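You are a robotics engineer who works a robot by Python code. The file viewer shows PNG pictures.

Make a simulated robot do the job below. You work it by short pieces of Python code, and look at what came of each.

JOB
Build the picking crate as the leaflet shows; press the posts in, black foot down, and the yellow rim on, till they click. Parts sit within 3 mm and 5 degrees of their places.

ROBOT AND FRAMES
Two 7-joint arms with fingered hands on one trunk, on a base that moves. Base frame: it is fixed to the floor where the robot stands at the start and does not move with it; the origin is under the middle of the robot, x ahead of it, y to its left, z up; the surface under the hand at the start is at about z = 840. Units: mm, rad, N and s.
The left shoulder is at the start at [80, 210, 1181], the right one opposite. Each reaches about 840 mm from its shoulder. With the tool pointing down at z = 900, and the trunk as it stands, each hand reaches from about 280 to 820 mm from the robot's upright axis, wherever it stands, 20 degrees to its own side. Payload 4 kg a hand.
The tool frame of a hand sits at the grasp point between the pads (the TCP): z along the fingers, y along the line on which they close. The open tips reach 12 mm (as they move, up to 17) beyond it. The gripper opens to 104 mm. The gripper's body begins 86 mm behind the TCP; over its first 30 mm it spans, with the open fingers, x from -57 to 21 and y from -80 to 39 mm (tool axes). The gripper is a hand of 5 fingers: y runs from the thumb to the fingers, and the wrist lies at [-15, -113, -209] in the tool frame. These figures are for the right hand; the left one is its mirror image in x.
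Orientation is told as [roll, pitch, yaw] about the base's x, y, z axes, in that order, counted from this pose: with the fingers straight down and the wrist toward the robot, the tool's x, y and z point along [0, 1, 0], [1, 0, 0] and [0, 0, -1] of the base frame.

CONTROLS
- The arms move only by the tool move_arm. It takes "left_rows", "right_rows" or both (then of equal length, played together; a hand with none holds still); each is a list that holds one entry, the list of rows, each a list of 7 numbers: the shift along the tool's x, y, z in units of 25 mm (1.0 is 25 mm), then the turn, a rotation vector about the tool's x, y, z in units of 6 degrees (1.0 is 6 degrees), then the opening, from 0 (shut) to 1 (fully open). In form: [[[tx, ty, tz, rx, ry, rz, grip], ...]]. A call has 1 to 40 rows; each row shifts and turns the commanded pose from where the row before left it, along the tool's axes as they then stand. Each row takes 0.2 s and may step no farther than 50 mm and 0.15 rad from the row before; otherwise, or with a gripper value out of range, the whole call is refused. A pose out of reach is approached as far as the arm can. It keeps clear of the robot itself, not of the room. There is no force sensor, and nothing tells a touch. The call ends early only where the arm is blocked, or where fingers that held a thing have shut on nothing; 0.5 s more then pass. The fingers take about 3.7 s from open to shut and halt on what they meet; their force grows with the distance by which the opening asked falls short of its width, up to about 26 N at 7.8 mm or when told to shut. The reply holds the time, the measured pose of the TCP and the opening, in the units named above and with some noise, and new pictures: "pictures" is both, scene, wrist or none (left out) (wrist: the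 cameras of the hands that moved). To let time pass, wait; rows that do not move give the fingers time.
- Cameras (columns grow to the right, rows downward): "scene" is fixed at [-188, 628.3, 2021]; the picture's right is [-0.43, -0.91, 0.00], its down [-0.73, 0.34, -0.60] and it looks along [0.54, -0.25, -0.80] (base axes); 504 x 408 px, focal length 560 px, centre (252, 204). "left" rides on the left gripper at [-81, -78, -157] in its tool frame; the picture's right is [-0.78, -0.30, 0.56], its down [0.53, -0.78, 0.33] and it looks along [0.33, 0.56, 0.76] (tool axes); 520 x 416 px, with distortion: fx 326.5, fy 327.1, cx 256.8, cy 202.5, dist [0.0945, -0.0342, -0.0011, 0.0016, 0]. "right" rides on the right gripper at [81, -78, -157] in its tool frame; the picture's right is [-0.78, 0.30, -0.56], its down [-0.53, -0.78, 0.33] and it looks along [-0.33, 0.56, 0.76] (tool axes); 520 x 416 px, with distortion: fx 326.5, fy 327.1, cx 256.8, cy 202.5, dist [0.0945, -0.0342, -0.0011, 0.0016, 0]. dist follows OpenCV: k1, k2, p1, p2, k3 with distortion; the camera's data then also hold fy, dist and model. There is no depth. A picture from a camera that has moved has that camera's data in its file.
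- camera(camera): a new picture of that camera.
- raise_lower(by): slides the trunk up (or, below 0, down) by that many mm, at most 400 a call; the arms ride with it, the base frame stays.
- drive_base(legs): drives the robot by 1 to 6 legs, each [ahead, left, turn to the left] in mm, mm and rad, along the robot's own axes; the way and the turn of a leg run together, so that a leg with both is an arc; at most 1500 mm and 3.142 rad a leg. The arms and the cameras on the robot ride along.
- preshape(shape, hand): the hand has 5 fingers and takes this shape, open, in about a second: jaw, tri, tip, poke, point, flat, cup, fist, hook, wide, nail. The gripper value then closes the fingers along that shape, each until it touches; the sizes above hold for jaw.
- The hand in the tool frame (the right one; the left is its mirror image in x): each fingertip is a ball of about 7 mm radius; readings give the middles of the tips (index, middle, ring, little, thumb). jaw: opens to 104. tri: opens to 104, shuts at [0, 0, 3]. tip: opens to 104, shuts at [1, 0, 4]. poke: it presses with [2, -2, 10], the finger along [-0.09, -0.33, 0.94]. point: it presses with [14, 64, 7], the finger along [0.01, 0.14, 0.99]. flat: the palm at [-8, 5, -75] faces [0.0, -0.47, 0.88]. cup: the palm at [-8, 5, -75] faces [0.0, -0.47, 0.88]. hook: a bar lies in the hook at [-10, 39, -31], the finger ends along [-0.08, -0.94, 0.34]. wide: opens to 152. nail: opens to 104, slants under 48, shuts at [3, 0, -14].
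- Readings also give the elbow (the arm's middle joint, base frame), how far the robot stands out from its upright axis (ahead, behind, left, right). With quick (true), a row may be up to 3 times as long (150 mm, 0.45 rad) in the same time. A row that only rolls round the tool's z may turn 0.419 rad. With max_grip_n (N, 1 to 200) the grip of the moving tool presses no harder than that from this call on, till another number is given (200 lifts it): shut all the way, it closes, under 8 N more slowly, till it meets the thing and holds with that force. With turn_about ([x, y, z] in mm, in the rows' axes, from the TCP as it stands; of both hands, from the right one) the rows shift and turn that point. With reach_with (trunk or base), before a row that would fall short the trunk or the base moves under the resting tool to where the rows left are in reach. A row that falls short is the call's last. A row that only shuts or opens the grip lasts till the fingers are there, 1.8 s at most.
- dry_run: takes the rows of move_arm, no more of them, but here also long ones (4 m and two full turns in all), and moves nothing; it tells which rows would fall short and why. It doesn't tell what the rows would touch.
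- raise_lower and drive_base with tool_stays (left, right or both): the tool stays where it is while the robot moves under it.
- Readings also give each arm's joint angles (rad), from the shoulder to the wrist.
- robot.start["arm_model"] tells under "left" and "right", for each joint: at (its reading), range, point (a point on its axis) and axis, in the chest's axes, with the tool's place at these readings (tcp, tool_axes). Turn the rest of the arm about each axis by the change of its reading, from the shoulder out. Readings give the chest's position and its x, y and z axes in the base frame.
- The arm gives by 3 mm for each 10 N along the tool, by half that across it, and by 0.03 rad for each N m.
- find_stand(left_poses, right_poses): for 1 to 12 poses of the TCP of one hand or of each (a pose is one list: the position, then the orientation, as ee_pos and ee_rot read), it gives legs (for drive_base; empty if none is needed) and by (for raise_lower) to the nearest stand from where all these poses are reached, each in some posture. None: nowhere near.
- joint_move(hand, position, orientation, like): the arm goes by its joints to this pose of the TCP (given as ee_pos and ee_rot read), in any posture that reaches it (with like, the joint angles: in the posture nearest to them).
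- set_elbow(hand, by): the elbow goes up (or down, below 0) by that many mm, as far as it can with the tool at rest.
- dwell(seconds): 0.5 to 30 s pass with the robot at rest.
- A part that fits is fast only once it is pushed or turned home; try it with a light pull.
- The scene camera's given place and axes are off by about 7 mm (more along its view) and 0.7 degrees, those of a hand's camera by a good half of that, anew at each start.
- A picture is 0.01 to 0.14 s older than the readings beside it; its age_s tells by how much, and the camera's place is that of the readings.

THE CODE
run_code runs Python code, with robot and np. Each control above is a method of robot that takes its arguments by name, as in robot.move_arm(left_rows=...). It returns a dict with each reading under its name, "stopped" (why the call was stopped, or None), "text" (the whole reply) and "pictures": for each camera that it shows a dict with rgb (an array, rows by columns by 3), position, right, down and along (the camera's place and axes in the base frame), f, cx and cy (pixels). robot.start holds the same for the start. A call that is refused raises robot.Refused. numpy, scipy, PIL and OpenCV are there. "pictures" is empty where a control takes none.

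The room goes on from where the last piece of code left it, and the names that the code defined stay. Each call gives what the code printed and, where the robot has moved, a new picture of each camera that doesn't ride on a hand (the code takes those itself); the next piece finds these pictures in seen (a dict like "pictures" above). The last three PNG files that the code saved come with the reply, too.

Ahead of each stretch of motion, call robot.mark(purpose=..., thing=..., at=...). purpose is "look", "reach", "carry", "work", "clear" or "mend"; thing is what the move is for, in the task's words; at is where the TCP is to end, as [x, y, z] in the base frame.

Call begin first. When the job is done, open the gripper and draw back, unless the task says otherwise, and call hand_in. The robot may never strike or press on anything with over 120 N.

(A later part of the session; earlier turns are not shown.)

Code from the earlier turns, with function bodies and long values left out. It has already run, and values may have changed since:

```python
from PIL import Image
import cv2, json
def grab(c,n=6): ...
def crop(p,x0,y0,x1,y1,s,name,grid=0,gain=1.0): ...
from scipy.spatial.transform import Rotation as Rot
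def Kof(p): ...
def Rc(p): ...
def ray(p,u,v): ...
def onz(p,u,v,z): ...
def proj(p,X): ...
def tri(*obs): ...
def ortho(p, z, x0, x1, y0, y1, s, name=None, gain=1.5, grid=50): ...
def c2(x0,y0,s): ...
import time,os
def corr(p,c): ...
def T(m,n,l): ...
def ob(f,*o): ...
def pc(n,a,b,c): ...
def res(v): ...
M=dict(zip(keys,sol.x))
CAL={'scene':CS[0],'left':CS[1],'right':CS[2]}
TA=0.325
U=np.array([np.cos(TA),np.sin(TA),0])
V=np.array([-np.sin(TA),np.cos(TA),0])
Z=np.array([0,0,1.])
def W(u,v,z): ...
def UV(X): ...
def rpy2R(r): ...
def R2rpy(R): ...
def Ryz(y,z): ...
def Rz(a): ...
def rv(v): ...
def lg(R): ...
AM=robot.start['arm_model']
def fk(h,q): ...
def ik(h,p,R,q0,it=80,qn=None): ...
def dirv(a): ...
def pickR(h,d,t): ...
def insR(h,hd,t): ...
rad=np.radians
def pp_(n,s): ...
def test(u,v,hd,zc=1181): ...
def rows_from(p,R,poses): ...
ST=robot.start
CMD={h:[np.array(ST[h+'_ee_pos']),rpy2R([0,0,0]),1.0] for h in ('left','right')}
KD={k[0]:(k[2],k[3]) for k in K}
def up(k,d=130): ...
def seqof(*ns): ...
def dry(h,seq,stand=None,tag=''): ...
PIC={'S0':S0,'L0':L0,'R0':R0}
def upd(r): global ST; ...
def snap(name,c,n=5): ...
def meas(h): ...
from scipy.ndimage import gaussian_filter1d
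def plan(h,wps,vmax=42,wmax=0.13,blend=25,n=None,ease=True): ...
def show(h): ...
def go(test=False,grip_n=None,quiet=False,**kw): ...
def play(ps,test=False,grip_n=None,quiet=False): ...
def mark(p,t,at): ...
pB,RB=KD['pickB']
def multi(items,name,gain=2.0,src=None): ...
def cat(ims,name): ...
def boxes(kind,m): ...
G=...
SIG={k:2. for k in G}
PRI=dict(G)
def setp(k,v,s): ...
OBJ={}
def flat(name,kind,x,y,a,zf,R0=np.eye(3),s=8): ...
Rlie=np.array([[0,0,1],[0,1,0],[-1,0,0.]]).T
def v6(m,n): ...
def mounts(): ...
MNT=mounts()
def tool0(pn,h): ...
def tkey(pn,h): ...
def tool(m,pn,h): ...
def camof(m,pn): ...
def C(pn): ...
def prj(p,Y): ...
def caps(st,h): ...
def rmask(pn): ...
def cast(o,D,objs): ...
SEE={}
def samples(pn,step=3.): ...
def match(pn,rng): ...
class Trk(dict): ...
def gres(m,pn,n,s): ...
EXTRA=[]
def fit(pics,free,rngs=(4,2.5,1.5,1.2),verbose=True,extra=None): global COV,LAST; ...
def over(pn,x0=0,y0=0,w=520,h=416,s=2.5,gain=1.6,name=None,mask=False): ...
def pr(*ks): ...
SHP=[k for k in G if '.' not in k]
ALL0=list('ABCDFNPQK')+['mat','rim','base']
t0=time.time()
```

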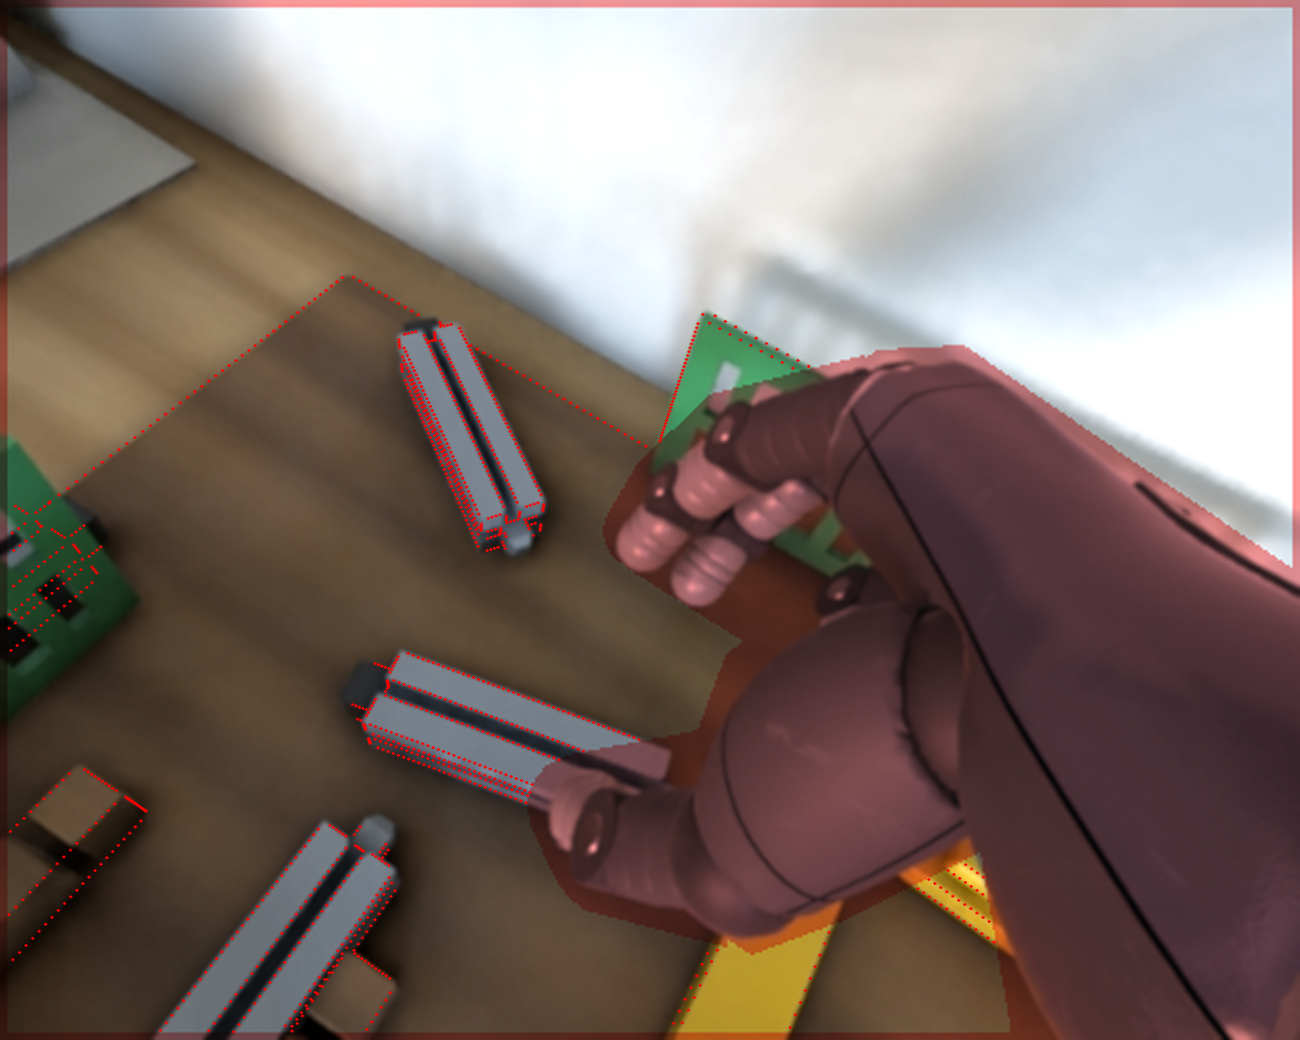

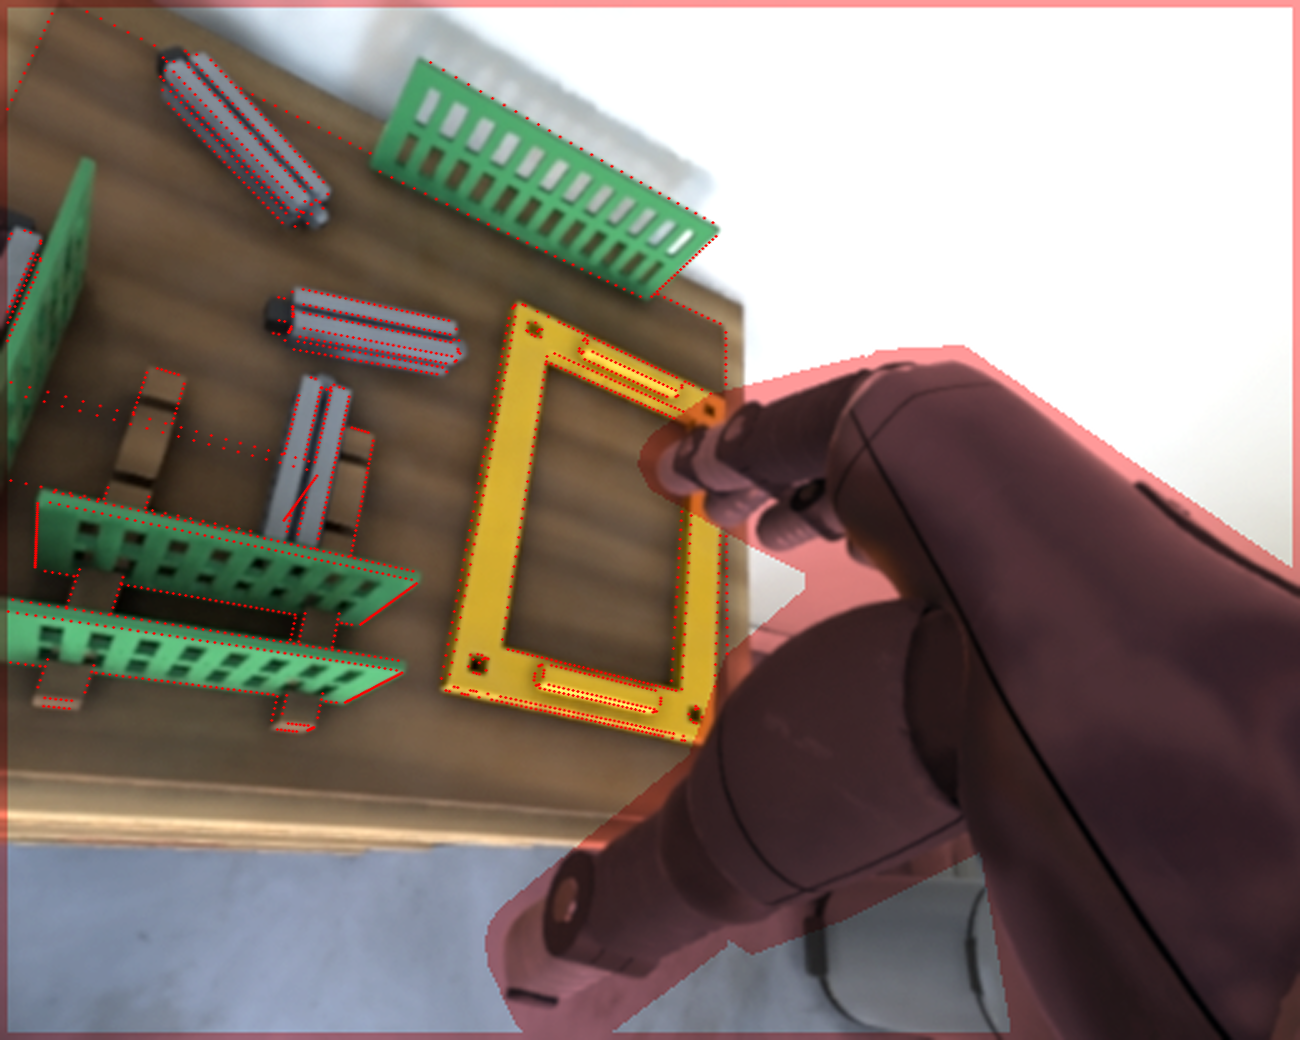

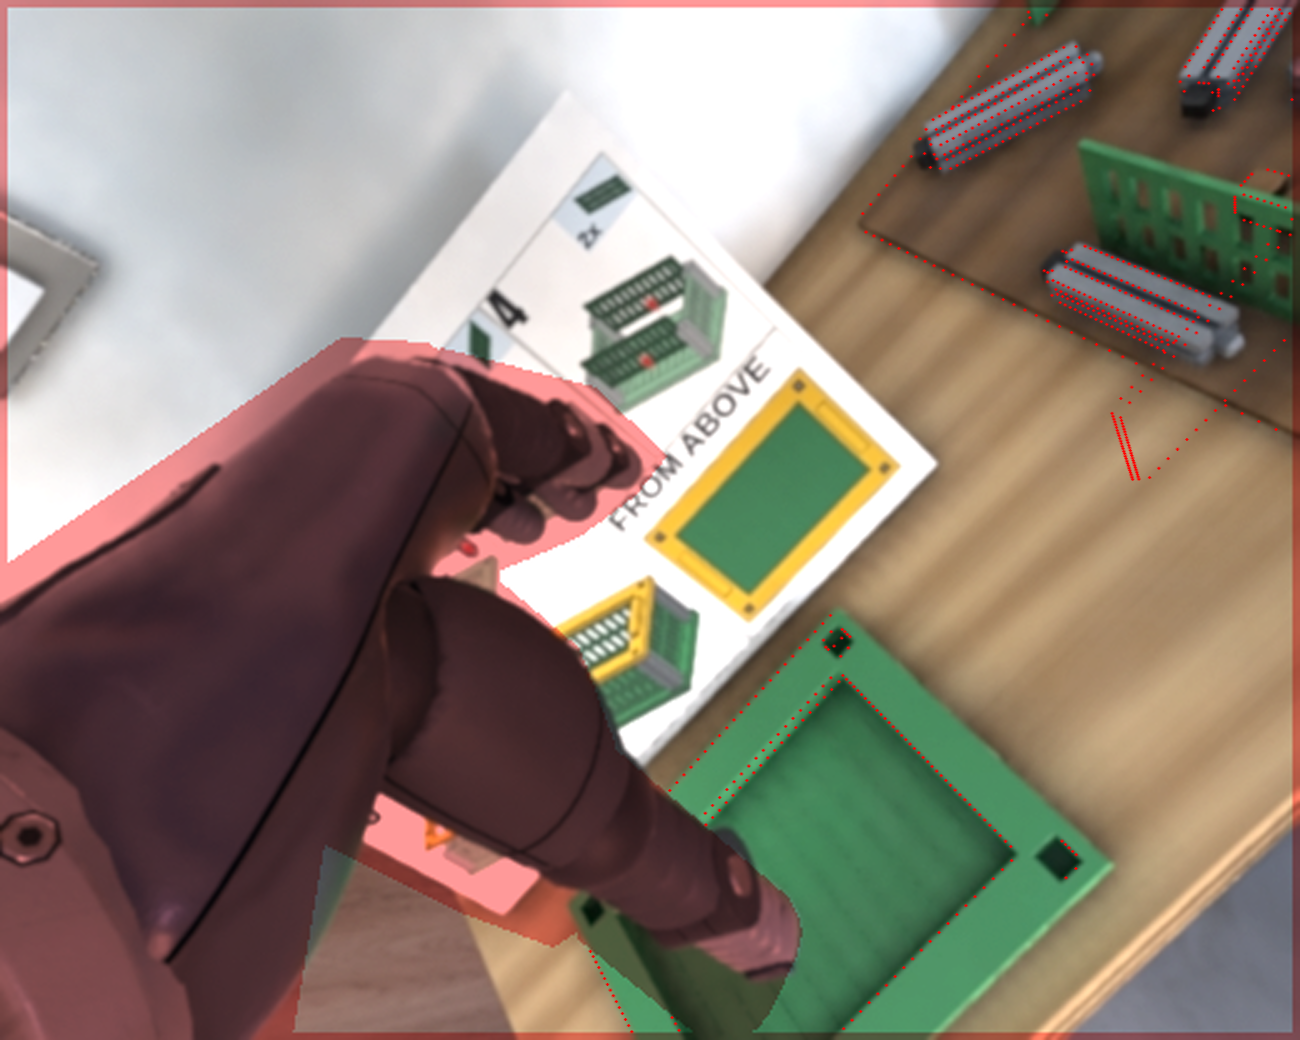

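```python
setp('N.a',M['Na']+np.pi/2,.05);setp('N.x',597,8);setp('N.y',151.5,8)
for k,v,s in [('ha',115,.3),('hb',75,.3),('pw',12,.1),('bi',12,.5),('ri',12,.5),('mt',6,2)]: PRI[k]=v;SIG[k]=s
CALP=['S0','S1','S3','L0','L1','L2','R0','R1','R2','R3']
fit(CALP,['N'],rngs=(4,3),verbose=False)
fit(CALP,lambda k:True,rngs=(2,1.5,1.2,1.2))
pr(*SHP);pr('scene','left','right');pr(*ALL0)
a=over('R3',110,110,190,270,4.5)
p=C('R3');t,R=tool(G,'R3','right')
for x in ST['right_fingertips']:
    X=t+R@np.array(x);uv=proj(p,X)[0];cv2.circle(a,(int((uv[0]-110+.5)*4.5),int((uv[1]-110+.5)*4.5)),int(7*326.5/np.linalg.norm(X-p['position'])*4.5),(0,255,0),1)
Image.fromarray(a).save('a.png')
```

```text
S0:B(20 0.29) S0:C(51 0.10) S0:D(21 0.06) S0:F(38 0.07) S0:N(28 0.08) S0:P(29 0.11) S0:Q(25 0.11) S0:K(29 0.10) S0:mat(57 0.07) S0:rim(210 0.08) S0:base(109 0.12) S1:A(3 0.17) S1:C(3 0.06) S1:D(26 0.11) S1:F(14 0.10) S1:P(18 0.11) S1:K(4 0.05) S1:mat(39 0.11) S1:rim(131 0.09) S1:base(130 0.11) S3:A(66 0.16) S3:B(54 0.24) S3:C(10 0.14) S3:D(66 0.08) S3:F(22 0.07) S3:N(29 0.09) S3:P(4 0.71) S3:Q(3 0.66) S3:K(8 0.23) S3:mat(44 0.11) S3:rim(11 0.04) S3:base(125 0.12) L0:A(112 0.15) L0:B(56 0.13) L0:D(118 0.15) L0:N(41 0.07) L0:K(5 0.14) L0:mat(55 0.18) L0:base(102 0.07) L1:base(110 0.07) L2:base(101 0.08) R0:A(127 0.08) R0:B(130 0.09) R0:C(86 0.09) R0:D(13 0.10) R0:F(53 0.07) R0:N(20 0.08) R0:P(114 0.09) R0:Q(120 0.06) R0:K(107 0.14) R0:mat(45 0.18) R0:rim(324 0.15) R1:B(51 0.11) R1:F(6 0.04) R1:N(8 0.13) R1:mat(28 0.08) R1:rim(13 0.10) R1:base(61 0.07) R2:B(48 0.07) R2:D(15 0.12) R2:F(12 0.06) R2:N(3 0.17) R2:mat(38 0.20) R2:rim(19 0.15) R2:base(55 0.07) R3:A(193 0.17) R3:B(172 0.09) R3:C(105 0.09) R3:F(36 0.09) R3:N(37 0.09) R3:K(55 0.23) R3:mat(52 0.10) R3:rim(39 0.15)
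pw=11.9924(0.0377), gw=2.56(0.06), pl=45.44(0.14), fw=7.06(0.22), fl=11.00(2.00), qw=4.46(0.15), ql=9.00(2.00), ha=114.99(0.16), hb=75.08(0.13), bo=14.91(0.12), bi=11.92(0.11), bh=7.35(0.11), bt=16.70(0.77), bd=12.69(0.60), ro=14.76(0.16), ri=11.82(0.14), rh=5.24(0.28), rt=11.73(0.33), hl=40.23(0.67), hw=5.56(0.16), hh=10.97(0.41), LL=108.46(0.25), SL=68.44(0.19), th=2.08(0.07), PH=89.82(0.28), mw=192.06(0.36), ml=229.21(0.37), mt=9.46(0.56), kl=77.84(0.16), kw=45.07(0.11), kb=7.71(0.09), kh=21.62(0.40), zm=848.57(1.10), zb=856.93(1.30), ebh=-0.29(0.05), ebs=-0.07(0.03)
scene.0=-1.60(1.85), scene.1=-0.51(2.02), scene.2=1.73(2.06), scene.3=-0.0130(0.0013), scene.4=-0.0029(0.0013), scene.5=-0.0026(0.0012), left.0=-2.10(1.34), left.1=0.48(1.13), left.2=-6.67(1.13), left.3=0.0064(0.0016), left.4=0.0025(0.0021), left.5=-0.0015(0.0013), right.0=-0.93(1.16), right.1=-1.00(1.12), right.2=0.50(0.98), right.3=-0.0035(0.0010), right.4=0.0015(0.0012), right.5=-0.0020(0.0013)
A.x=821.42(1.17), A.y=176.28(1.00), A.a=1.3018(0.0023), B.x=762.32(1.14), B.y=65.90(0.97), B.a=2.1037(0.0023), C.x=667.21(1.07), C.y=55.91(0.89), C.a=3.4629(0.0028), D.x=646.63(1.04), D.y=199.05(0.84), D.a=0.3115(0.0037), F.x=913.35(1.31), F.y=23.67(1.15), F.a=0.3253(0.0025), N.x=595.63(1.00), N.y=152.67(0.81), N.a=1.8960(0.0029), P.x=590.73(1.01), P.y=55.04(0.85), P.a=0.3250(0.0029), Q.x=552.73(1.00), Q.y=42.37(0.88), Q.a=0.3244(0.0023), K.x=609.67(1.02), K.y=61.36(0.85), K.a=0.3261(0.0019), mat.x=725.67(1.16), mat.y=5.93(1.00), mat.a=0.3246(0.0016), rim.x=750.57(1.22), rim.y=-115.83(1.05), rim.a=1.8462(0.0019), base.x=452.74(0.89), base.y=517.36(0.76), base.a=0.3199(0.0015)
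at 8 s; pictures: a.png
```

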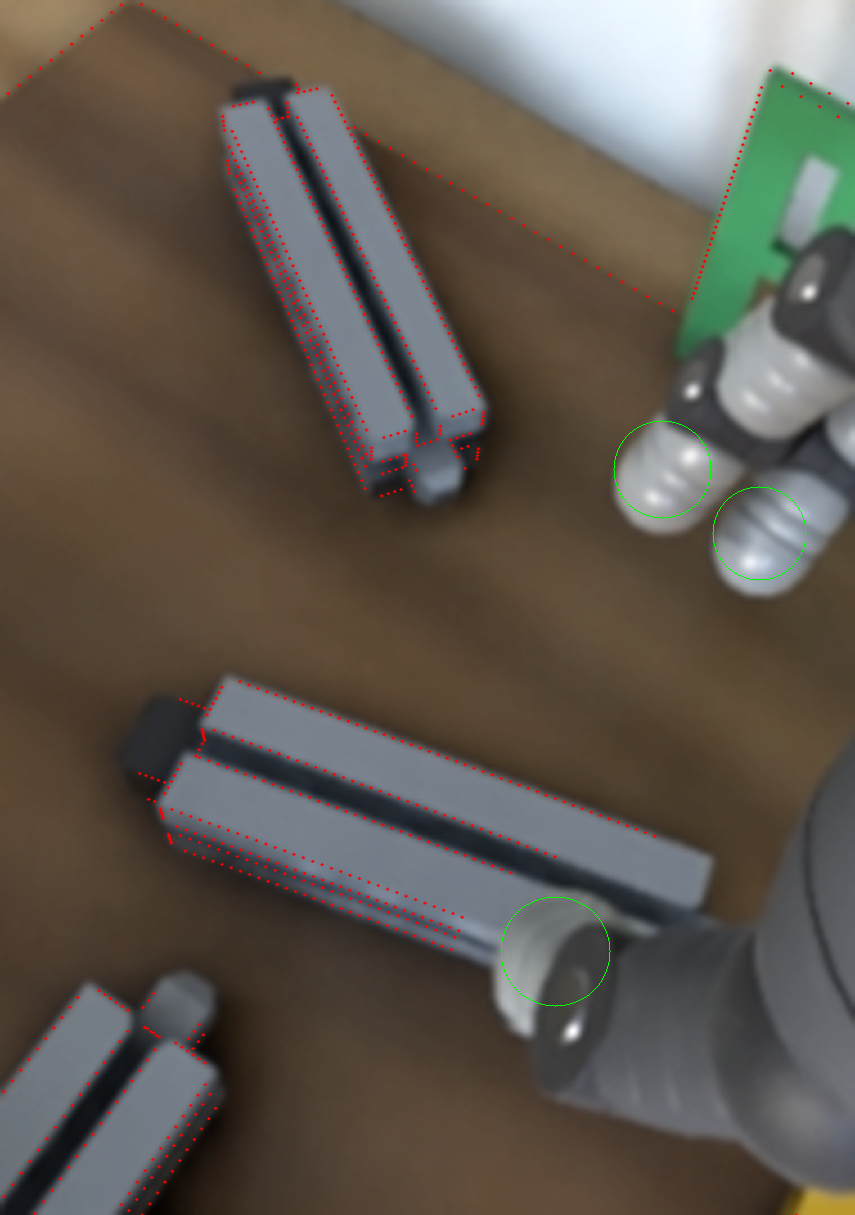

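```python
def pickpose(n,s,t,h='right',dz=1.0):
    d=dirv(G[n+'.a']); R=pickR(h,d,rad(t)); p=np.array([G[n+'.x'],G[n+'.y'],G['zm']+12+dz])-d*s-R[:,2]*3.7
    return p,R
pB,RB=pickpose('B',19,30); pB=pB+RB[:,1]*0.7
mark('reach','first post',pB)
go(right=[(pB+Z*40,RB,0.44),(pB,RB,0.42)],vmax=32)
snap('R4','right',6); SEE['R4']=list(ALL0)
play({'right':[(pB,RB,0.0)]})
snap('R5','right',8); SEE['R5']=list(ALL0)
cat([over('R4',60,110,260,270,3),over('R5',60,110,260,270,3)],'a.png')
```

```text
right t 9.2 stop None UV [ 747.  -202.6  865. ] err [-1.4 -1.4  0.2] rot mrad [-1. -2.  1.] gap 44.0 elbow [ 498.  -84. 1046.] chest z 1231.1 
  q [0.159, 0.932, 1.253, 1.066, -0.072, -1.651, -0.983] 
  tips [[8.8, 28.0, 4.1], [-8.9, 28.4, 3.0], [-24.5, -7.4, -56.2], [-36.2, -8.3, -61.7], [-0.5, -30.8, 3.4]]
right t 11.3 stop None UV [ 748.  -201.1  865.1] err [-0.5  0.2  0.3] rot mrad [-2. -0.  1.] gap 16.0 elbow [ 498.  -84. 1046.] chest z 1231.1 
  q [0.157, 0.932, 1.253, 1.068, -0.072, -1.653, -0.981] 
  tips [[9.6, 13.1, 4.1], [-9.9, 13.2, 3.0], [-25.2, -7.9, -60.0], [-35.6, -8.1, -66.0], [0.9, -18.8, 2.5]]
at 11 s; pictures: scene, a.png
```

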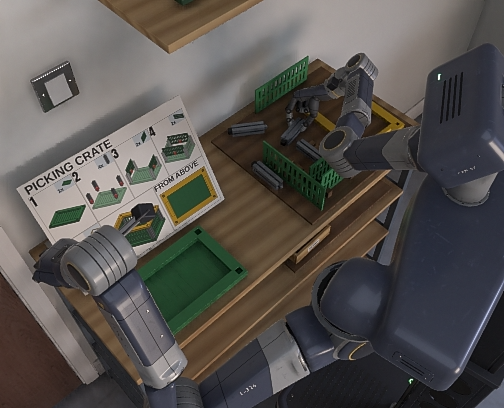

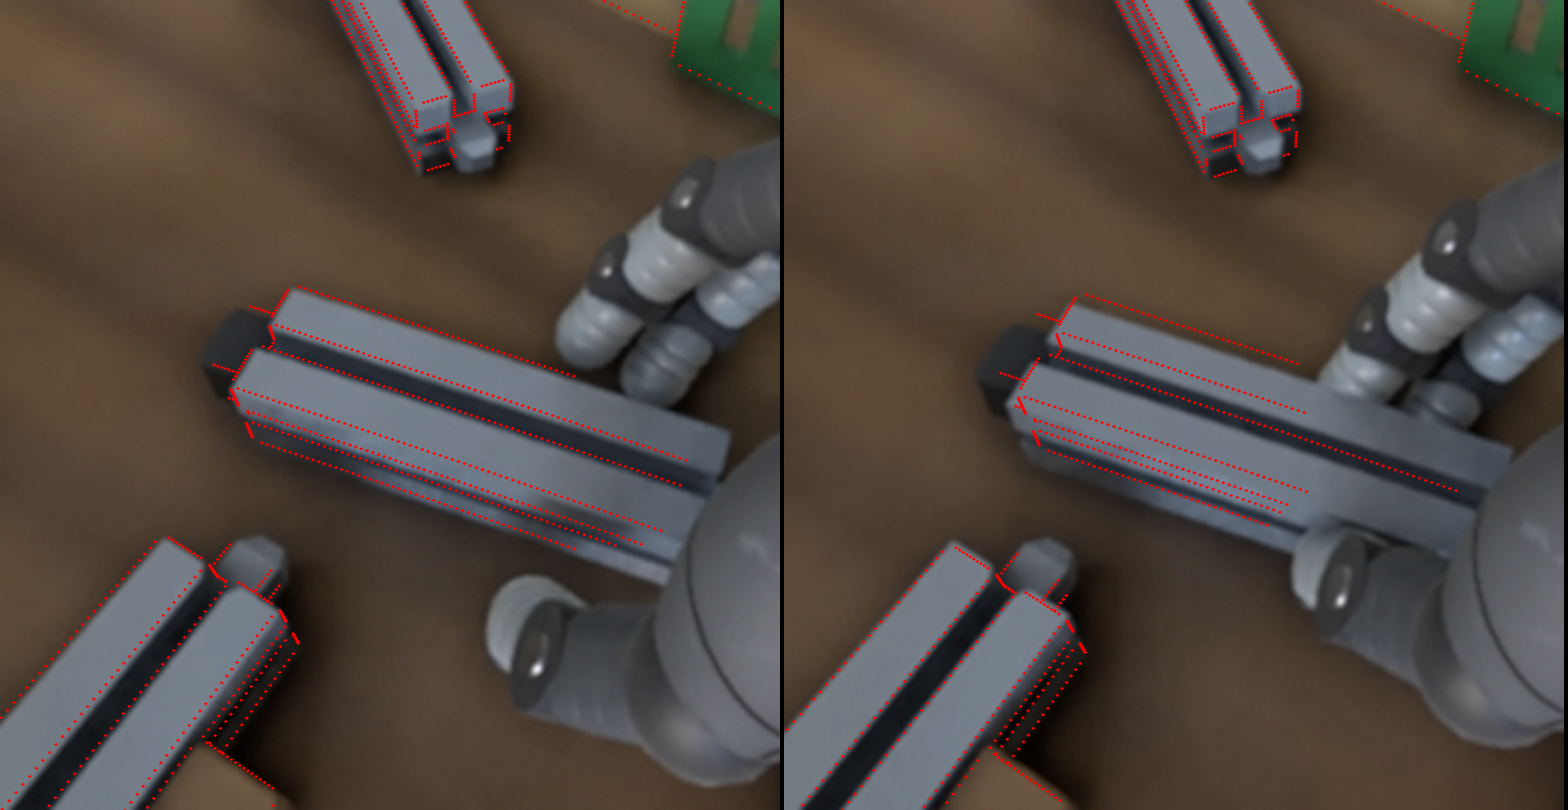

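```python
def held(name,kind,h,t0,R0,sg=(3,.04)):
    for i in range(6): setp(f'{name}.{i}',0,sg[0] if i<3 else sg[1])
    t0=np.array(t0,float); R0=np.array(R0)
    def rel(m):
        d=v6(m,name); Q=rv(d[3:]); return Q@t0+d[:3],Q@R0
    def f(m,pn):
        t,R=tool(m,pn,h); a,b=rel(m); return t+R@a,R@b
    OBJ[name]=(kind,f,rel)
def grasped(name,src,pn,h,**kw):
    t,R=tool(G,pn,h); ot,oR=OBJ[src][1](G,pn); held(name,OBJ[src][0],h,R.T@(ot-t),R.T@oR,**kw)
def relp(name): return OBJ[name][2](G)
SEE['R5']=[n for n in ALL0 if n!='B']+['~B']
fit(['R4','R5'],['T'],rngs=(3,2),verbose=False)
grasped('hB','B','R5','right'); G['hB.1']=-2.5
SEE['R5']=[n for n in ALL0 if n!='B']+['hB']
fit(['R5'],['hB'],rngs=(5,4,3,2))
CALP+=['R4','R5']
fit(CALP,lambda k:True,rngs=(2,1.5,1.2),verbose=False)
pr(*SHP);pr('scene','left','right','hB',tkey('R4','right'),tkey('R5','right'))
t,R=relp('hB');print(t,R); print('tips in post frame',[(R.T@(np.array(x)-t)).round(1) for x in ST['right_fingertips']])
print(OBJ['hB'][1](G,'R5'),OBJ['B'][1](G))
a=over('R5',110,150,200,170,6)
def drawtips(a,pn,h,x0,y0,s):
    p=C(pn);t,R=tool(G,pn,h)
    for x in PIC[pn]['st'][h+'_fingertips']:
        X=t+R@np.array(x);uv=proj(p,X)[0];cv2.circle(a,(int((uv[0]-x0+.5)*s),int((uv[1]-y0+.5)*s)),int(7*p['f']/np.linalg.norm(X-p['position'])*s),(0,255,0),1)
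    return a
Image.fromarray(drawtips(a,'R5','right',110,150,6)).save('a.png')
```

```text
R5:A(311 0.11) R5:C(186 0.11) R5:F(89 0.09) R5:N(19 0.08) R5:K(52 0.26) R5:mat(70 0.15) R5:rim(18 0.19) R5:hB(244 0.06)
pw=12.0354(0.0252), gw=2.54(0.03), pl=45.49(0.11), fw=7.03(0.15), fl=11.00(2.00), qw=4.53(0.06), ql=9.00(2.00), ha=115.05(0.15), hb=75.11(0.13), bo=14.93(0.12), bi=11.93(0.11), bh=7.33(0.11), bt=16.73(0.77), bd=12.70(0.60), ro=14.88(0.14), ri=11.88(0.13), rh=5.25(0.29), rt=11.72(0.31), hl=40.18(0.67), hw=5.56(0.16), hh=11.00(0.41), LL=108.46(0.24), SL=68.50(0.19), th=2.07(0.06), PH=90.05(0.20), mw=192.10(0.34), ml=229.30(0.35), mt=9.64(0.52), kl=77.95(0.15), kw=45.07(0.09), kb=7.74(0.06), kh=21.80(0.32), zm=847.76(0.85), zb=856.34(1.12), ebh=-0.27(0.04), ebs=-0.06(0.03)
scene.0=-1.99(1.82), scene.1=-0.52(1.96), scene.2=1.22(1.94), scene.3=-0.0133(0.0012), scene.4=-0.0033(0.0013), scene.5=-0.0034(0.0011), left.0=-2.58(1.26), left.1=0.60(1.07), left.2=-6.04(1.00), left.3=0.0055(0.0016), left.4=0.0022(0.0021), left.5=-0.0021(0.0013), right.0=-0.91(1.02), right.1=-1.71(0.97), right.2=0.83(0.81), right.3=-0.0027(0.0007), right.4=0.0003(0.0010), right.5=-0.0026(0.0011), Tr9.2.0=0.42(0.22), Tr9.2.1=0.50(0.23), Tr9.2.2=0.49(0.23), Tr9.2.3=0.0009(0.0006), Tr9.2.4=-0.0003(0.0007), Tr9.2.5=0.0005(0.0005), Tr11.3.0=-0.34(0.22), Tr11.3.1=-0.46(0.24), Tr11.3.2=0.25(0.23), Tr11.3.3=0.0009(0.0006), Tr11.3.4=0.0000(0.0007), Tr11.3.5=0.0000(0.0006), hB.0=1.14(0.80), hB.1=-2.64(1.00), hB.2=0.02(1.21), hB.3=0.0385(0.0057), hB.4=0.0022(0.0141), hB.5=0.0208(0.0060)
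[16.18 -2.72 15.14] [[ 0.5   0.02 -0.87]
 [ 0.05 -1.   -0.  ]
 [-0.87 -0.04 -0.5 ]]
tips in post frame [array([  7. , -15.5,  11.2]), array([ -1.8, -16.1,  28.6]), array([44.2,  7.1, 73.4]), array([44.2,  7.3, 85.4]), array([ 2.6, 16.2, 19.6])]
(array([759.54,  65.28, 860.45]), array([[ 0.04, -0.86,  0.51],
       [ 0.02, -0.51, -0.86],
       [ 1.  ,  0.04, -0.  ]])) (array([762.99,  66.88, 859.8 ]), array([[ 0.  , -0.86,  0.51],
       [ 0.  , -0.51, -0.86],
       [ 1.  ,  0.  ,  0.  ]]))
at 11 s; pictures: a.png
```

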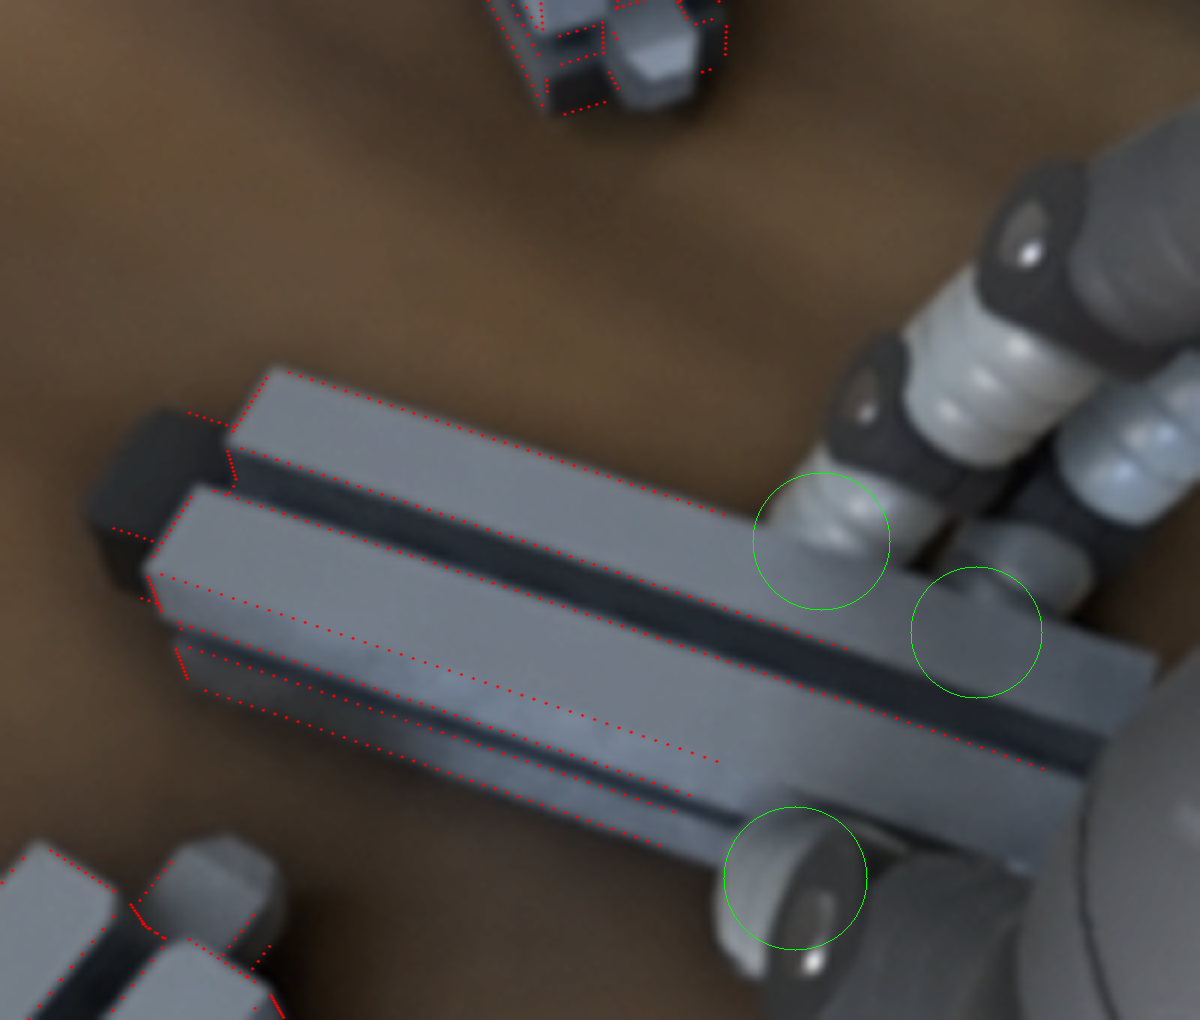

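```python
def hcaps(h,t,R,tips):
    s=1 if h=='right' else -1; f=lambda x,y,z:t+R@np.array([s*x,y,z]); wr=f(-15,-113,-209)
    L=[('wrist',wr,f(-15,-70,-150),42),('palm',f(5,-55,-125),f(5,22,-80),17),('palm',f(-40,-55,-125),f(-42,22,-80),17),('cam',f(81,-78,-157),f(85,-85,-167),22),('cam',f(81,-78,-165),f(0,-80,-165),8)]
    for i,x in enumerate((8,-10,-28,-45)):
        k=np.array([s*x,28,-75.]); tp=np.array(tips[i]); d=tp-k; l=np.linalg.norm(d); n=np.array([0,d[2],-d[1]])/l; mid=(k+tp)/2+n*np.sqrt(max(0,44**2-l*l/4))*.9
        L+=[('fing%d'%i,t+R@k,t+R@mid,9),('fing%d'%i,t+R@mid,t+R@tp,7)]
    tp=t+R@np.array(tips[4]); b=f(0,-35,-100); mid=(b+tp)/2-R[:,1]*8
    return L+[('thumb',b,mid,17),('thumb',mid,tp,8)]
def bbox(n,pn=None):
    B=boxes(OBJ[n][0],G); t,R=OBJ[n][1](G,pn)
    if OBJ[n][0] in('rack','rim'): return [(n,t,R,b[:3],b[3:6]) for b in B]
    return [(n,t,R,B[:,:3].min(0),B[:,3:6].max(0))]
RT=np.array([U,V,Z]).T; la_=np.arctan2(40.5,68.3)
ROOM=[('table',np.zeros(3),RT,np.array([478,-481,0]),np.array([920,561,840])),('wall',np.zeros(3),RT,np.array([922,-2000,0]),np.array([1100,2000,2500])),('shelf',np.zeros(3),RT,np.array([640,-600,1340]),np.array([930,255,1460])),
 ('leaflet',W(711,0,840),RT@rv([0,la_,0]),np.array([0,112,0]),np.array([6,520,305]))]
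WORLD=[n for n in ALL0 if n!='B']; HOLD={'left':None,'right':'hB'}
def chest(st=None):
    st=st or ST; x,y,a=st['robot x, y, heading']; return np.array([x,y,st['chest position'][2]]),Rz(a+.003)
def ikpath(h,poses):
    c,Rb=chest(); q=np.array(ST[h+'_joint angles']); rg=np.array(AM[h]['range']); out=[]
    for p,R,*_ in poses:
        for k in range(6):
            pp,RR,pts,axs=fk(h,q); e=np.r_[(Rb.T@(p-c)-pp)/300,lg(Rb.T@R@RR.T)]; J=np.r_[np.cross(axs,pp-pts).T/300,axs.T]
            q=np.clip(q+J.T@np.linalg.solve(J@J.T+1e-3*np.eye(6),e),rg[:,0]-.01,rg[:,1]+.01)
        out.append((q.copy(),Rb@pts[1]+c,Rb@pts[3]+c,Rb@pts[5]+c))
    return out
def clear(ps,thr=40):
    for h,poses in ps.items():
        P=[CMD[h]]+list(poses); D=[]
        for a,b in zip(P[:-1],P[1:]):
            for s in(1/3,2/3,1): D.append((a[0]+(b[0]-a[0])*s,a[1]@rv(lg(a[1].T@b[1])*s)))
        obs=ROOM+sum([bbox(n) for n in WORLD],[]); best={}; arm=ikpath(h,D)
        o='left' if h=='right' else 'right'; oc=[] if o in ps else [(a,b,r*.8) for a,b,r in caps(ST,o) if r<100]
        for i,((t,R),(q,sh,el,wr)) in enumerate(zip(D,arm)):
            L=hcaps(h,t,R,ST[h+'_fingertips'])+[('fore',el,wr,40),('elbow',el,el,55),('upper',sh,el,55)]
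            if HOLD[h]:
                a,b=relp(HOLD[h]); B=boxes(OBJ[HOLD[h]][0],G); lo,hi=B[:,:3].min(0),B[:,3:6].max(0)
                for ax in range(3):
                    for c1 in(lo,hi):
                        for c2_ in(lo,hi):
                            x=lo.copy();x[(ax+1)%3]=c1[(ax+1)%3];x[(ax+2)%3]=c2_[(ax+2)%3];y=x.copy();y[ax]=hi[ax]; L.append(('held',t+R@(a+b@x),t+R@(a+b@y),0))
            s=np.linspace(0,1,16)[:,None]; X=np.concatenate([a+(b-a)*s for _,a,b,_ in L]); rr=np.repeat([l[3] for l in L],16); hd=np.repeat([l[0]=='held' for l in L],16)
            ds=[]
            for n,ot,oR,lo,hi in obs:
                Y=(X-ot)@oR; ds.append((n,np.linalg.norm(np.maximum(0,np.maximum(lo-Y,Y-hi)),axis=1)-rr))
            for a,b,r in oc: ds.append(('other',np.linalg.norm(X[:,None]-(a+(b-a)*s)[None],axis=2).min(1)-r-rr))
            for n,d in ds:
                for g in(0,1):
                    dd=np.where(hd==g,d,1e9); j=dd.argmin()
                    if dd[j]<best.get((n,g),(thr,))[0]: best[(n,g)]=(round(float(dd[j]),1),L[j//16][0],round((i+1)/3,1))
        print(h,'clearance',{k[0]+'*'*k[1]:v for k,v in best.items()},'\n  end q',arm[-1][0],'elbow',UV(arm[-1][2]).round())
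BASE='base'
def hole(i,j,b=None):
    t,R=OBJ[b or BASE][1](G,None); return t+R@np.array([i*G['hb'],j*G['ha'],0]),R
def placepose(name,ot,oR):
    a,b=relp(name); R=oR@b.T; return ot-R@a,R
def postpose(name,i,j,dz,Rnear):
    hp,Rb=hole(i,j); a,b=relp(name)
    oR=min([Rb@Rz(k*np.pi/2) for k in range(4)],key=lambda Q:np.linalg.norm(lg(Q@b.T@Rnear.T)))
    return placepose(name,hp+Z*(G['pl']+dz),oR)
RI=insR('right',U,rad(30))
pH,RH=postpose('hB',1,1,40,RI); print(UV(pH))
wp=[(pB+Z*125,RB),(W(700,-60,1040),rv(lg(RH@RB.T)*.35)@RB),(W(672,330,1020),RH),(pH,RH)]
ps=go(right=wp,test=True); clear(ps)
```

```text
[665.01 463.84 963.4 ]
24 rows: every row is in reach
right clearance {'table': (17.0, 'fing1', 0.3), 'table*': (13.9, 'held', 0.3), 'C': (31.7, 'thumb', 0.3), 'C*': (15.9, 'held', 1.0), 'mat': (9.3, 'fing1', 0.3), 'mat*': (6.2, 'held', 0.3), 'rim': (18.9, 'fing3', 0.3), 'rim*': (25.6, 'held', 0.3), 'base*': (29.0, 'held', 24.0)} 
  end q [-1.13  0.95  0.59  0.79 -0.78 -0.5  -0.91] elbow [ 307.  113. 1043.]
at 11 s; pictures: scene
```

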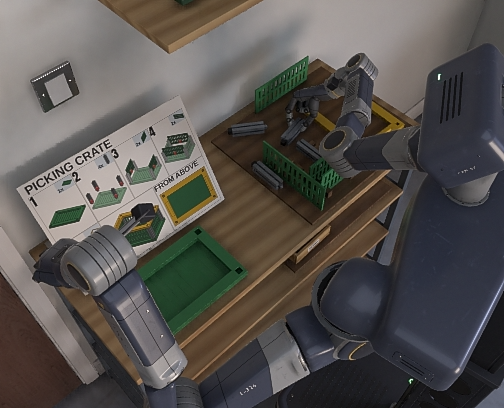

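```python
mark('carry','first post',postpose('hB',1,1,0,RI)[0])
play(ps)
snap('R6','right',8); snap('L6','left',6); snap('S6','scene',5)
for k in('R6','L6','S6'): SEE[k]=WORLD+['hB']
over('R6',name='a.png'); cat([over('L6',340,100,180,220,5),over('S6',100,200,160,150,5)],'b.png')
```

```text
right t 15.4 stop stopped in row 19 (right hand): the held thing left the tool; the commanded pose is now the measured one UV [ 674.5  284.4 1024.1] err [   9.5 -179.4   60.7] rot mrad [ 84. 103. -86.] gap 0.0 elbow [289.  47. 978.] chest z 1230.9 
  q [-1.138, 0.627, 0.654, 1.642, -0.22, -0.993, -1.292] 
  tips [[9.7, 4.6, 4.7], [-9.2, 3.5, 3.4], [-25.2, -6.3, -55.9], [-36.4, -8.5, -62.8], [0.0, -7.2, 2.9]]
time_s: 15.4
left_ee_pos: [318.4, 695.2, 1210.1]
left_ee_rot: [-0.003, 0.001, 0.513]
left_finger_gap: 103.7
left_shape: jaw
left_fingertips: [[-6.2, 57.6, 2.4], [11.4, 59.0, 4.0], [27.9, 59.7, -0.5], [42.9, 57.2, -19.1], [-0.2, -59.3, 1.8]]
left_joint angles: [1.04, 1.375, -0.473, 1.614, 1.068, -2.012, 0.133]
left_elbow: [74.1, 629.2, 1155.3]
right_ee_pos: [548.4, 484.9, 1024.1]
right_ee_rot: [-0.945, -0.082, 1.847]
right_finger_gap: 0.0
right_shape: tri
right_fingertips: [[9.7, 4.6, 4.7], [-9.2, 3.5, 3.4], [-25.2, -6.3, -55.9], [-36.4, -8.5, -62.8], [0.0, -7.2, 2.9]]
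right_joint angles: [-1.138, 0.627, 0.654, 1.642, -0.22, -0.993, -1.292]
right_elbow: [258.6, 136.7, 978.1]
right joints allow a turn about the tool's z of: [0.698, -2.793]
trunk travel left (down, up): [-606.0, 234.0]
robot x, y, heading: [112.6, 118.7, 0.51]
stands out: [581.0, 270.0, 534.0, 297.0]
chest position: [112.4, 122.6, 1230.9]
chest axes: [[0.871, 0.4913, -0.0023], [-0.4913, 0.871, -0.0022], [0.0009, 0.003, 1.0]]
stopped in row 19 (right hand): the held thing left the tool; the commanded pose is now the measured one
Traceback (most recent call last):
  File "code19", line 3, in <module>
    play(ps)
    ~~~~^^^^
  File "code12", line 52, in play
    raise RuntimeError('stopped')
RuntimeError: stopped
at 15 s; pictures: scene
```

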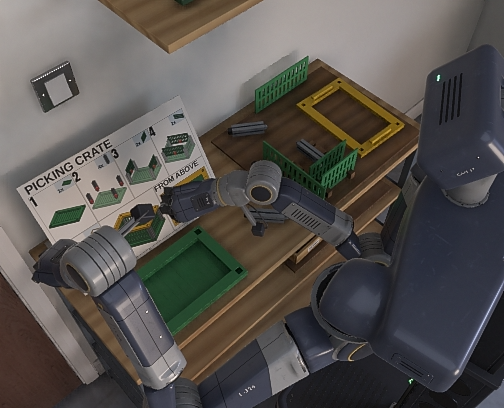

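```python
HOLD['right']=None
snap('R6','right',8); snap('L6','left',6); snap('S6','scene',5)
for k in('R6','L6','S6'): SEE[k]=list(WORLD)
over('R6',name='a.png',s=2); over('S6',100,50,320,300,4,name='b.png'); over('L6',name='c.png',s=2);
```

```text
at 15 s; pictures: a.png, b.png, c.png
```

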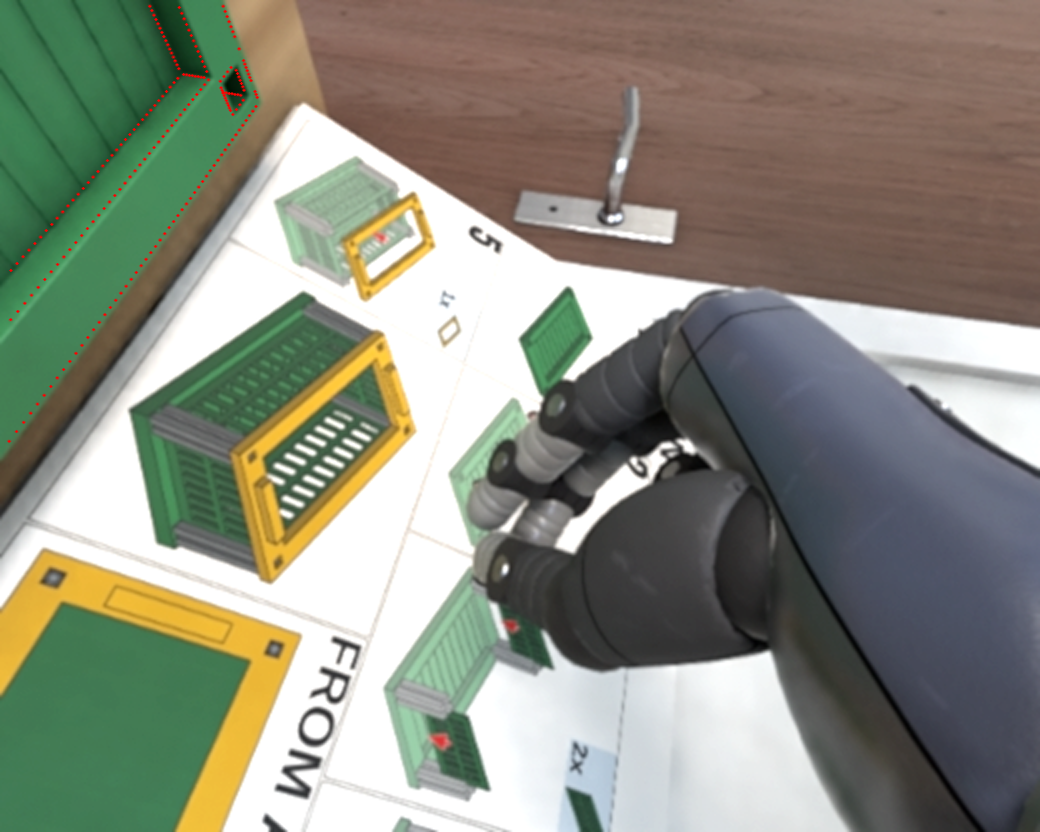

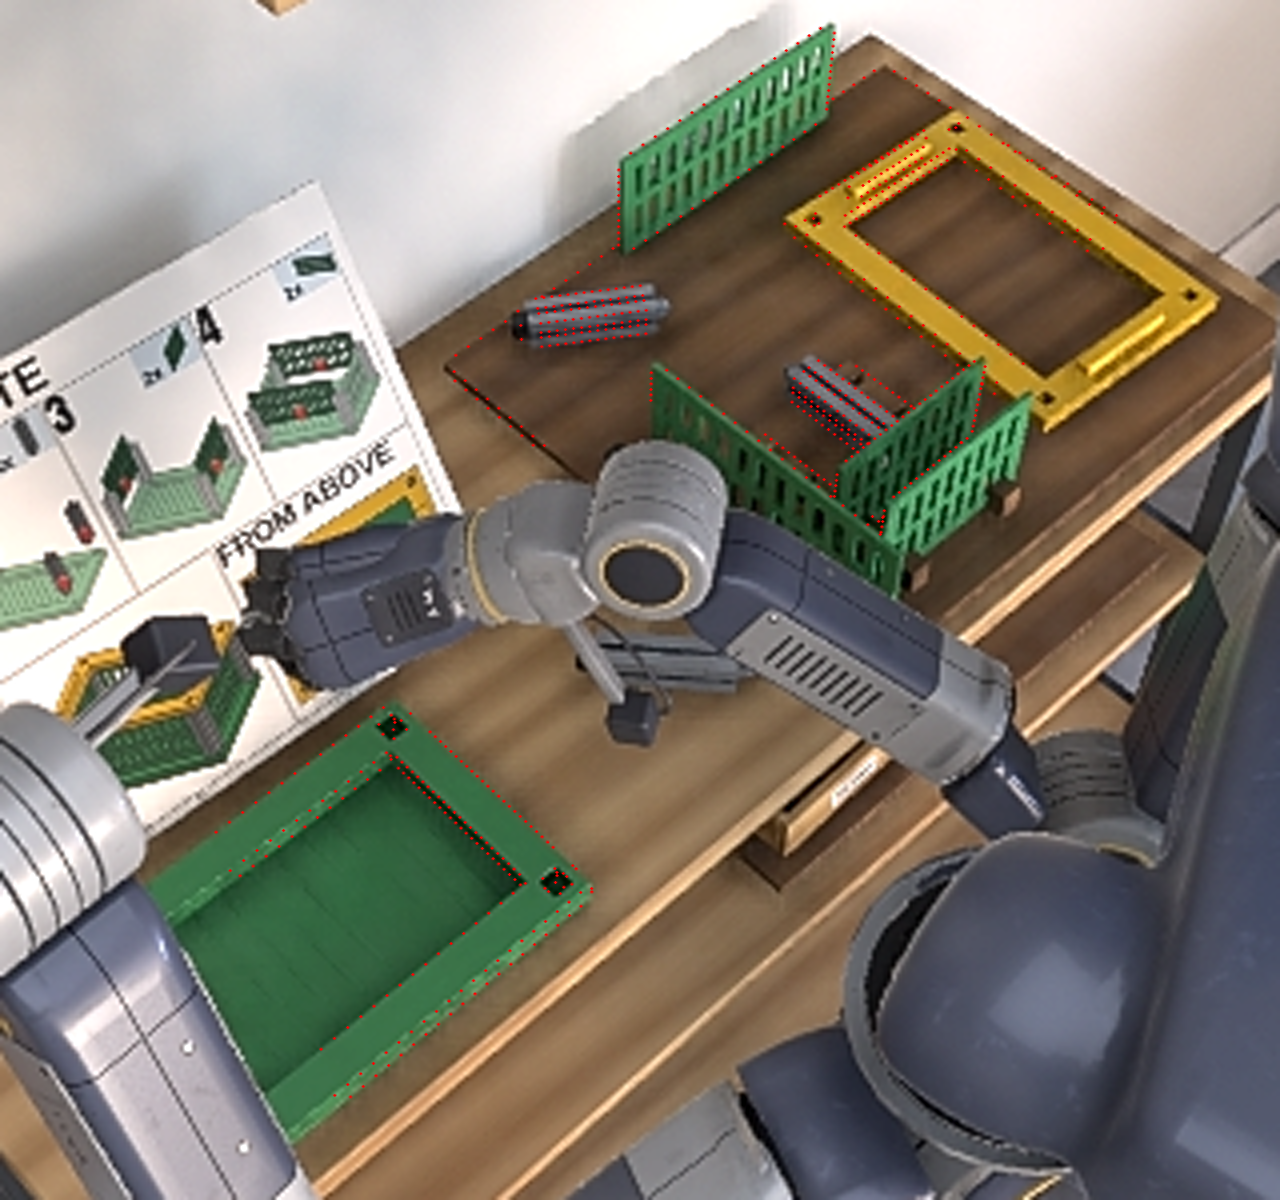

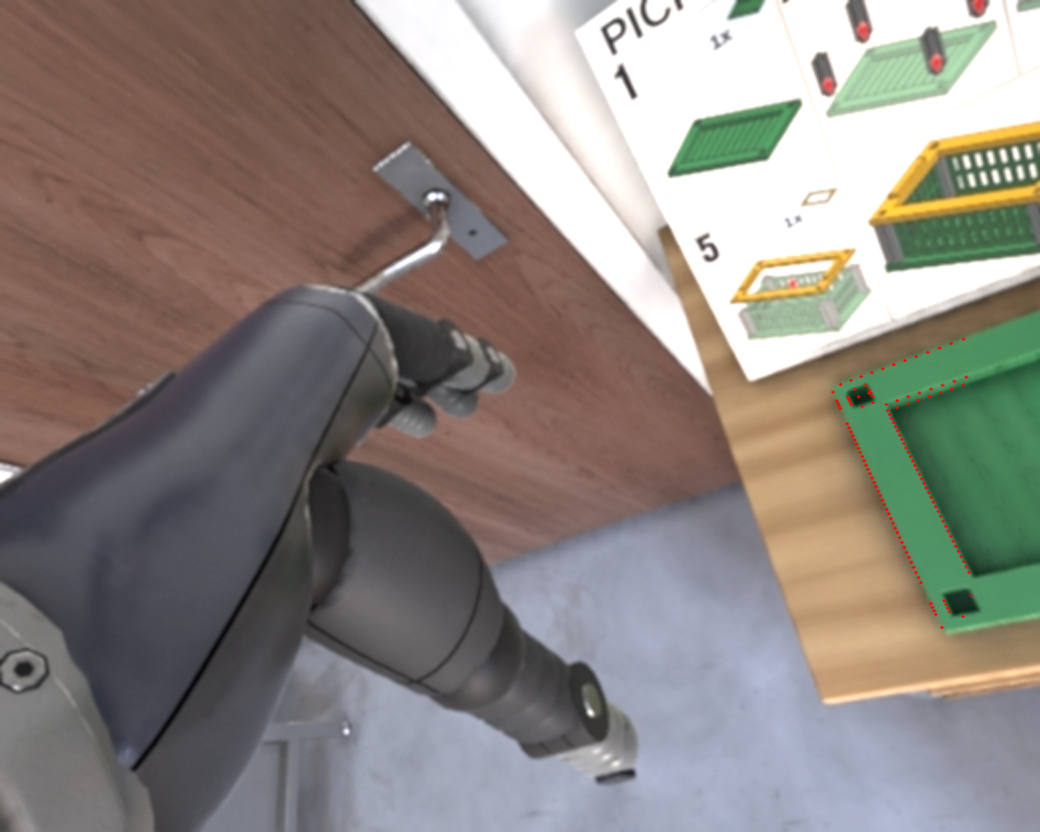

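```python
setp('zt',840,1.5)
f_=onz(C('S6'),100+582/4,50+662/4,852); e_=onz(C('S6'),100+738/4,50+672/4,852); print(UV(f_),UV(e_))
d_=(f_-e_)/np.linalg.norm(f_-e_); c_=e_+d_*46
flat('B2','post',c_[0],c_[1],np.arctan2(d_[1],d_[0]),lambda m:m['zt']+m['pw'],Rlie); SIG['B2.a']=.12
WORLD.append('B2'); SEE['S6']=list(WORLD)
mk=rmask('S6'); mk[208:228,247:286]=0; mk[205:235,243:254]=1; mk[222:240,250:268]=1; mk[200:213,272:290]=1
fit(['S6'],['B2'],rngs=(3,2,1.5)); pr('B2'); print(UV(OBJ['B2'][1](G)[0]),np.degrees(G['B2.a']-TA))
CALP+=['R6','L6']; fit(CALP,lambda k:True,rngs=(2.5,1.5,1.2),verbose=False); pr('right','zb','zm','base')
over('S6',230,190,70,50,14,name='a.png')
pB,RB=pickpose('B2',20,15); pB[2]=840+14
ps=go(right=[(W(620,140,1020),rv(lg(RB@CMD['right'][1].T)*.6)@CMD['right'][1],0.35),(pB+Z*70,RB,0.46)],test=True); clear(ps,60)
ps2=go(right=[(W(620,140,1020),rv(lg(RB@CMD['right'][1].T)*.6)@CMD['right'][1],0.35),(pB+Z*70,RB,0.46),(pB,RB)],test=True); clear(ps2,60)
```

```text
[624.44 110.43 852.  ] [550.89  44.22 852.  ]
S6:A(66 0.18) S6:C(57 0.11) S6:F(38 0.07) S6:N(17 0.06) S6:P(28 0.10) S6:Q(13 1.26) S6:K(14 0.17) S6:mat(32 0.11) S6:rim(125 0.09) S6:base(123 0.09) S6:B2(58 0.50)
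B2.x=533.54(0.61), B2.y=258.26(0.94), B2.a=1.1338(0.0200)
[588.07  74.38 852.04] 46.33952640632138
zm=848.21(0.51), zb=857.28(0.70), base.x=452.65(0.37), base.y=518.55(0.50), base.a=0.3213(0.0013), right.0=-1.25(0.62), right.1=-2.13(0.56), right.2=0.49(0.68), right.3=-0.0029(0.0007), right.4=0.0007(0.0010), right.5=-0.0024(0.0011)
20 rows: every row is in reach
right clearance {'N': (43.2, 'fing3', 20.0), 'B2': (47.3, 'fing1', 20.0)} 
  end q [-1.75  0.67  1.45  1.98 -1.12 -1.39  1.01] elbow [175.  47. 994.]
22 rows: every row is in reach
right clearance {'N': (25.3, 'palm', 21.7), 'B2': (-8.0, 'thumb', 21.3), 'table': (1.3, 'fing1', 22.0), 'Q': (50.3, 'palm', 22.0), 'mat': (21.7, 'fing3', 22.0), 'D': (42.3, 'fing1', 22.0), 'P': (55.8, 'palm', 21.0)} 
  end q [-1.88  0.56  1.66  1.85 -1.03 -1.25  1.18] elbow [167.  15. 977.]
at 15 s; pictures: scene, a.png
```

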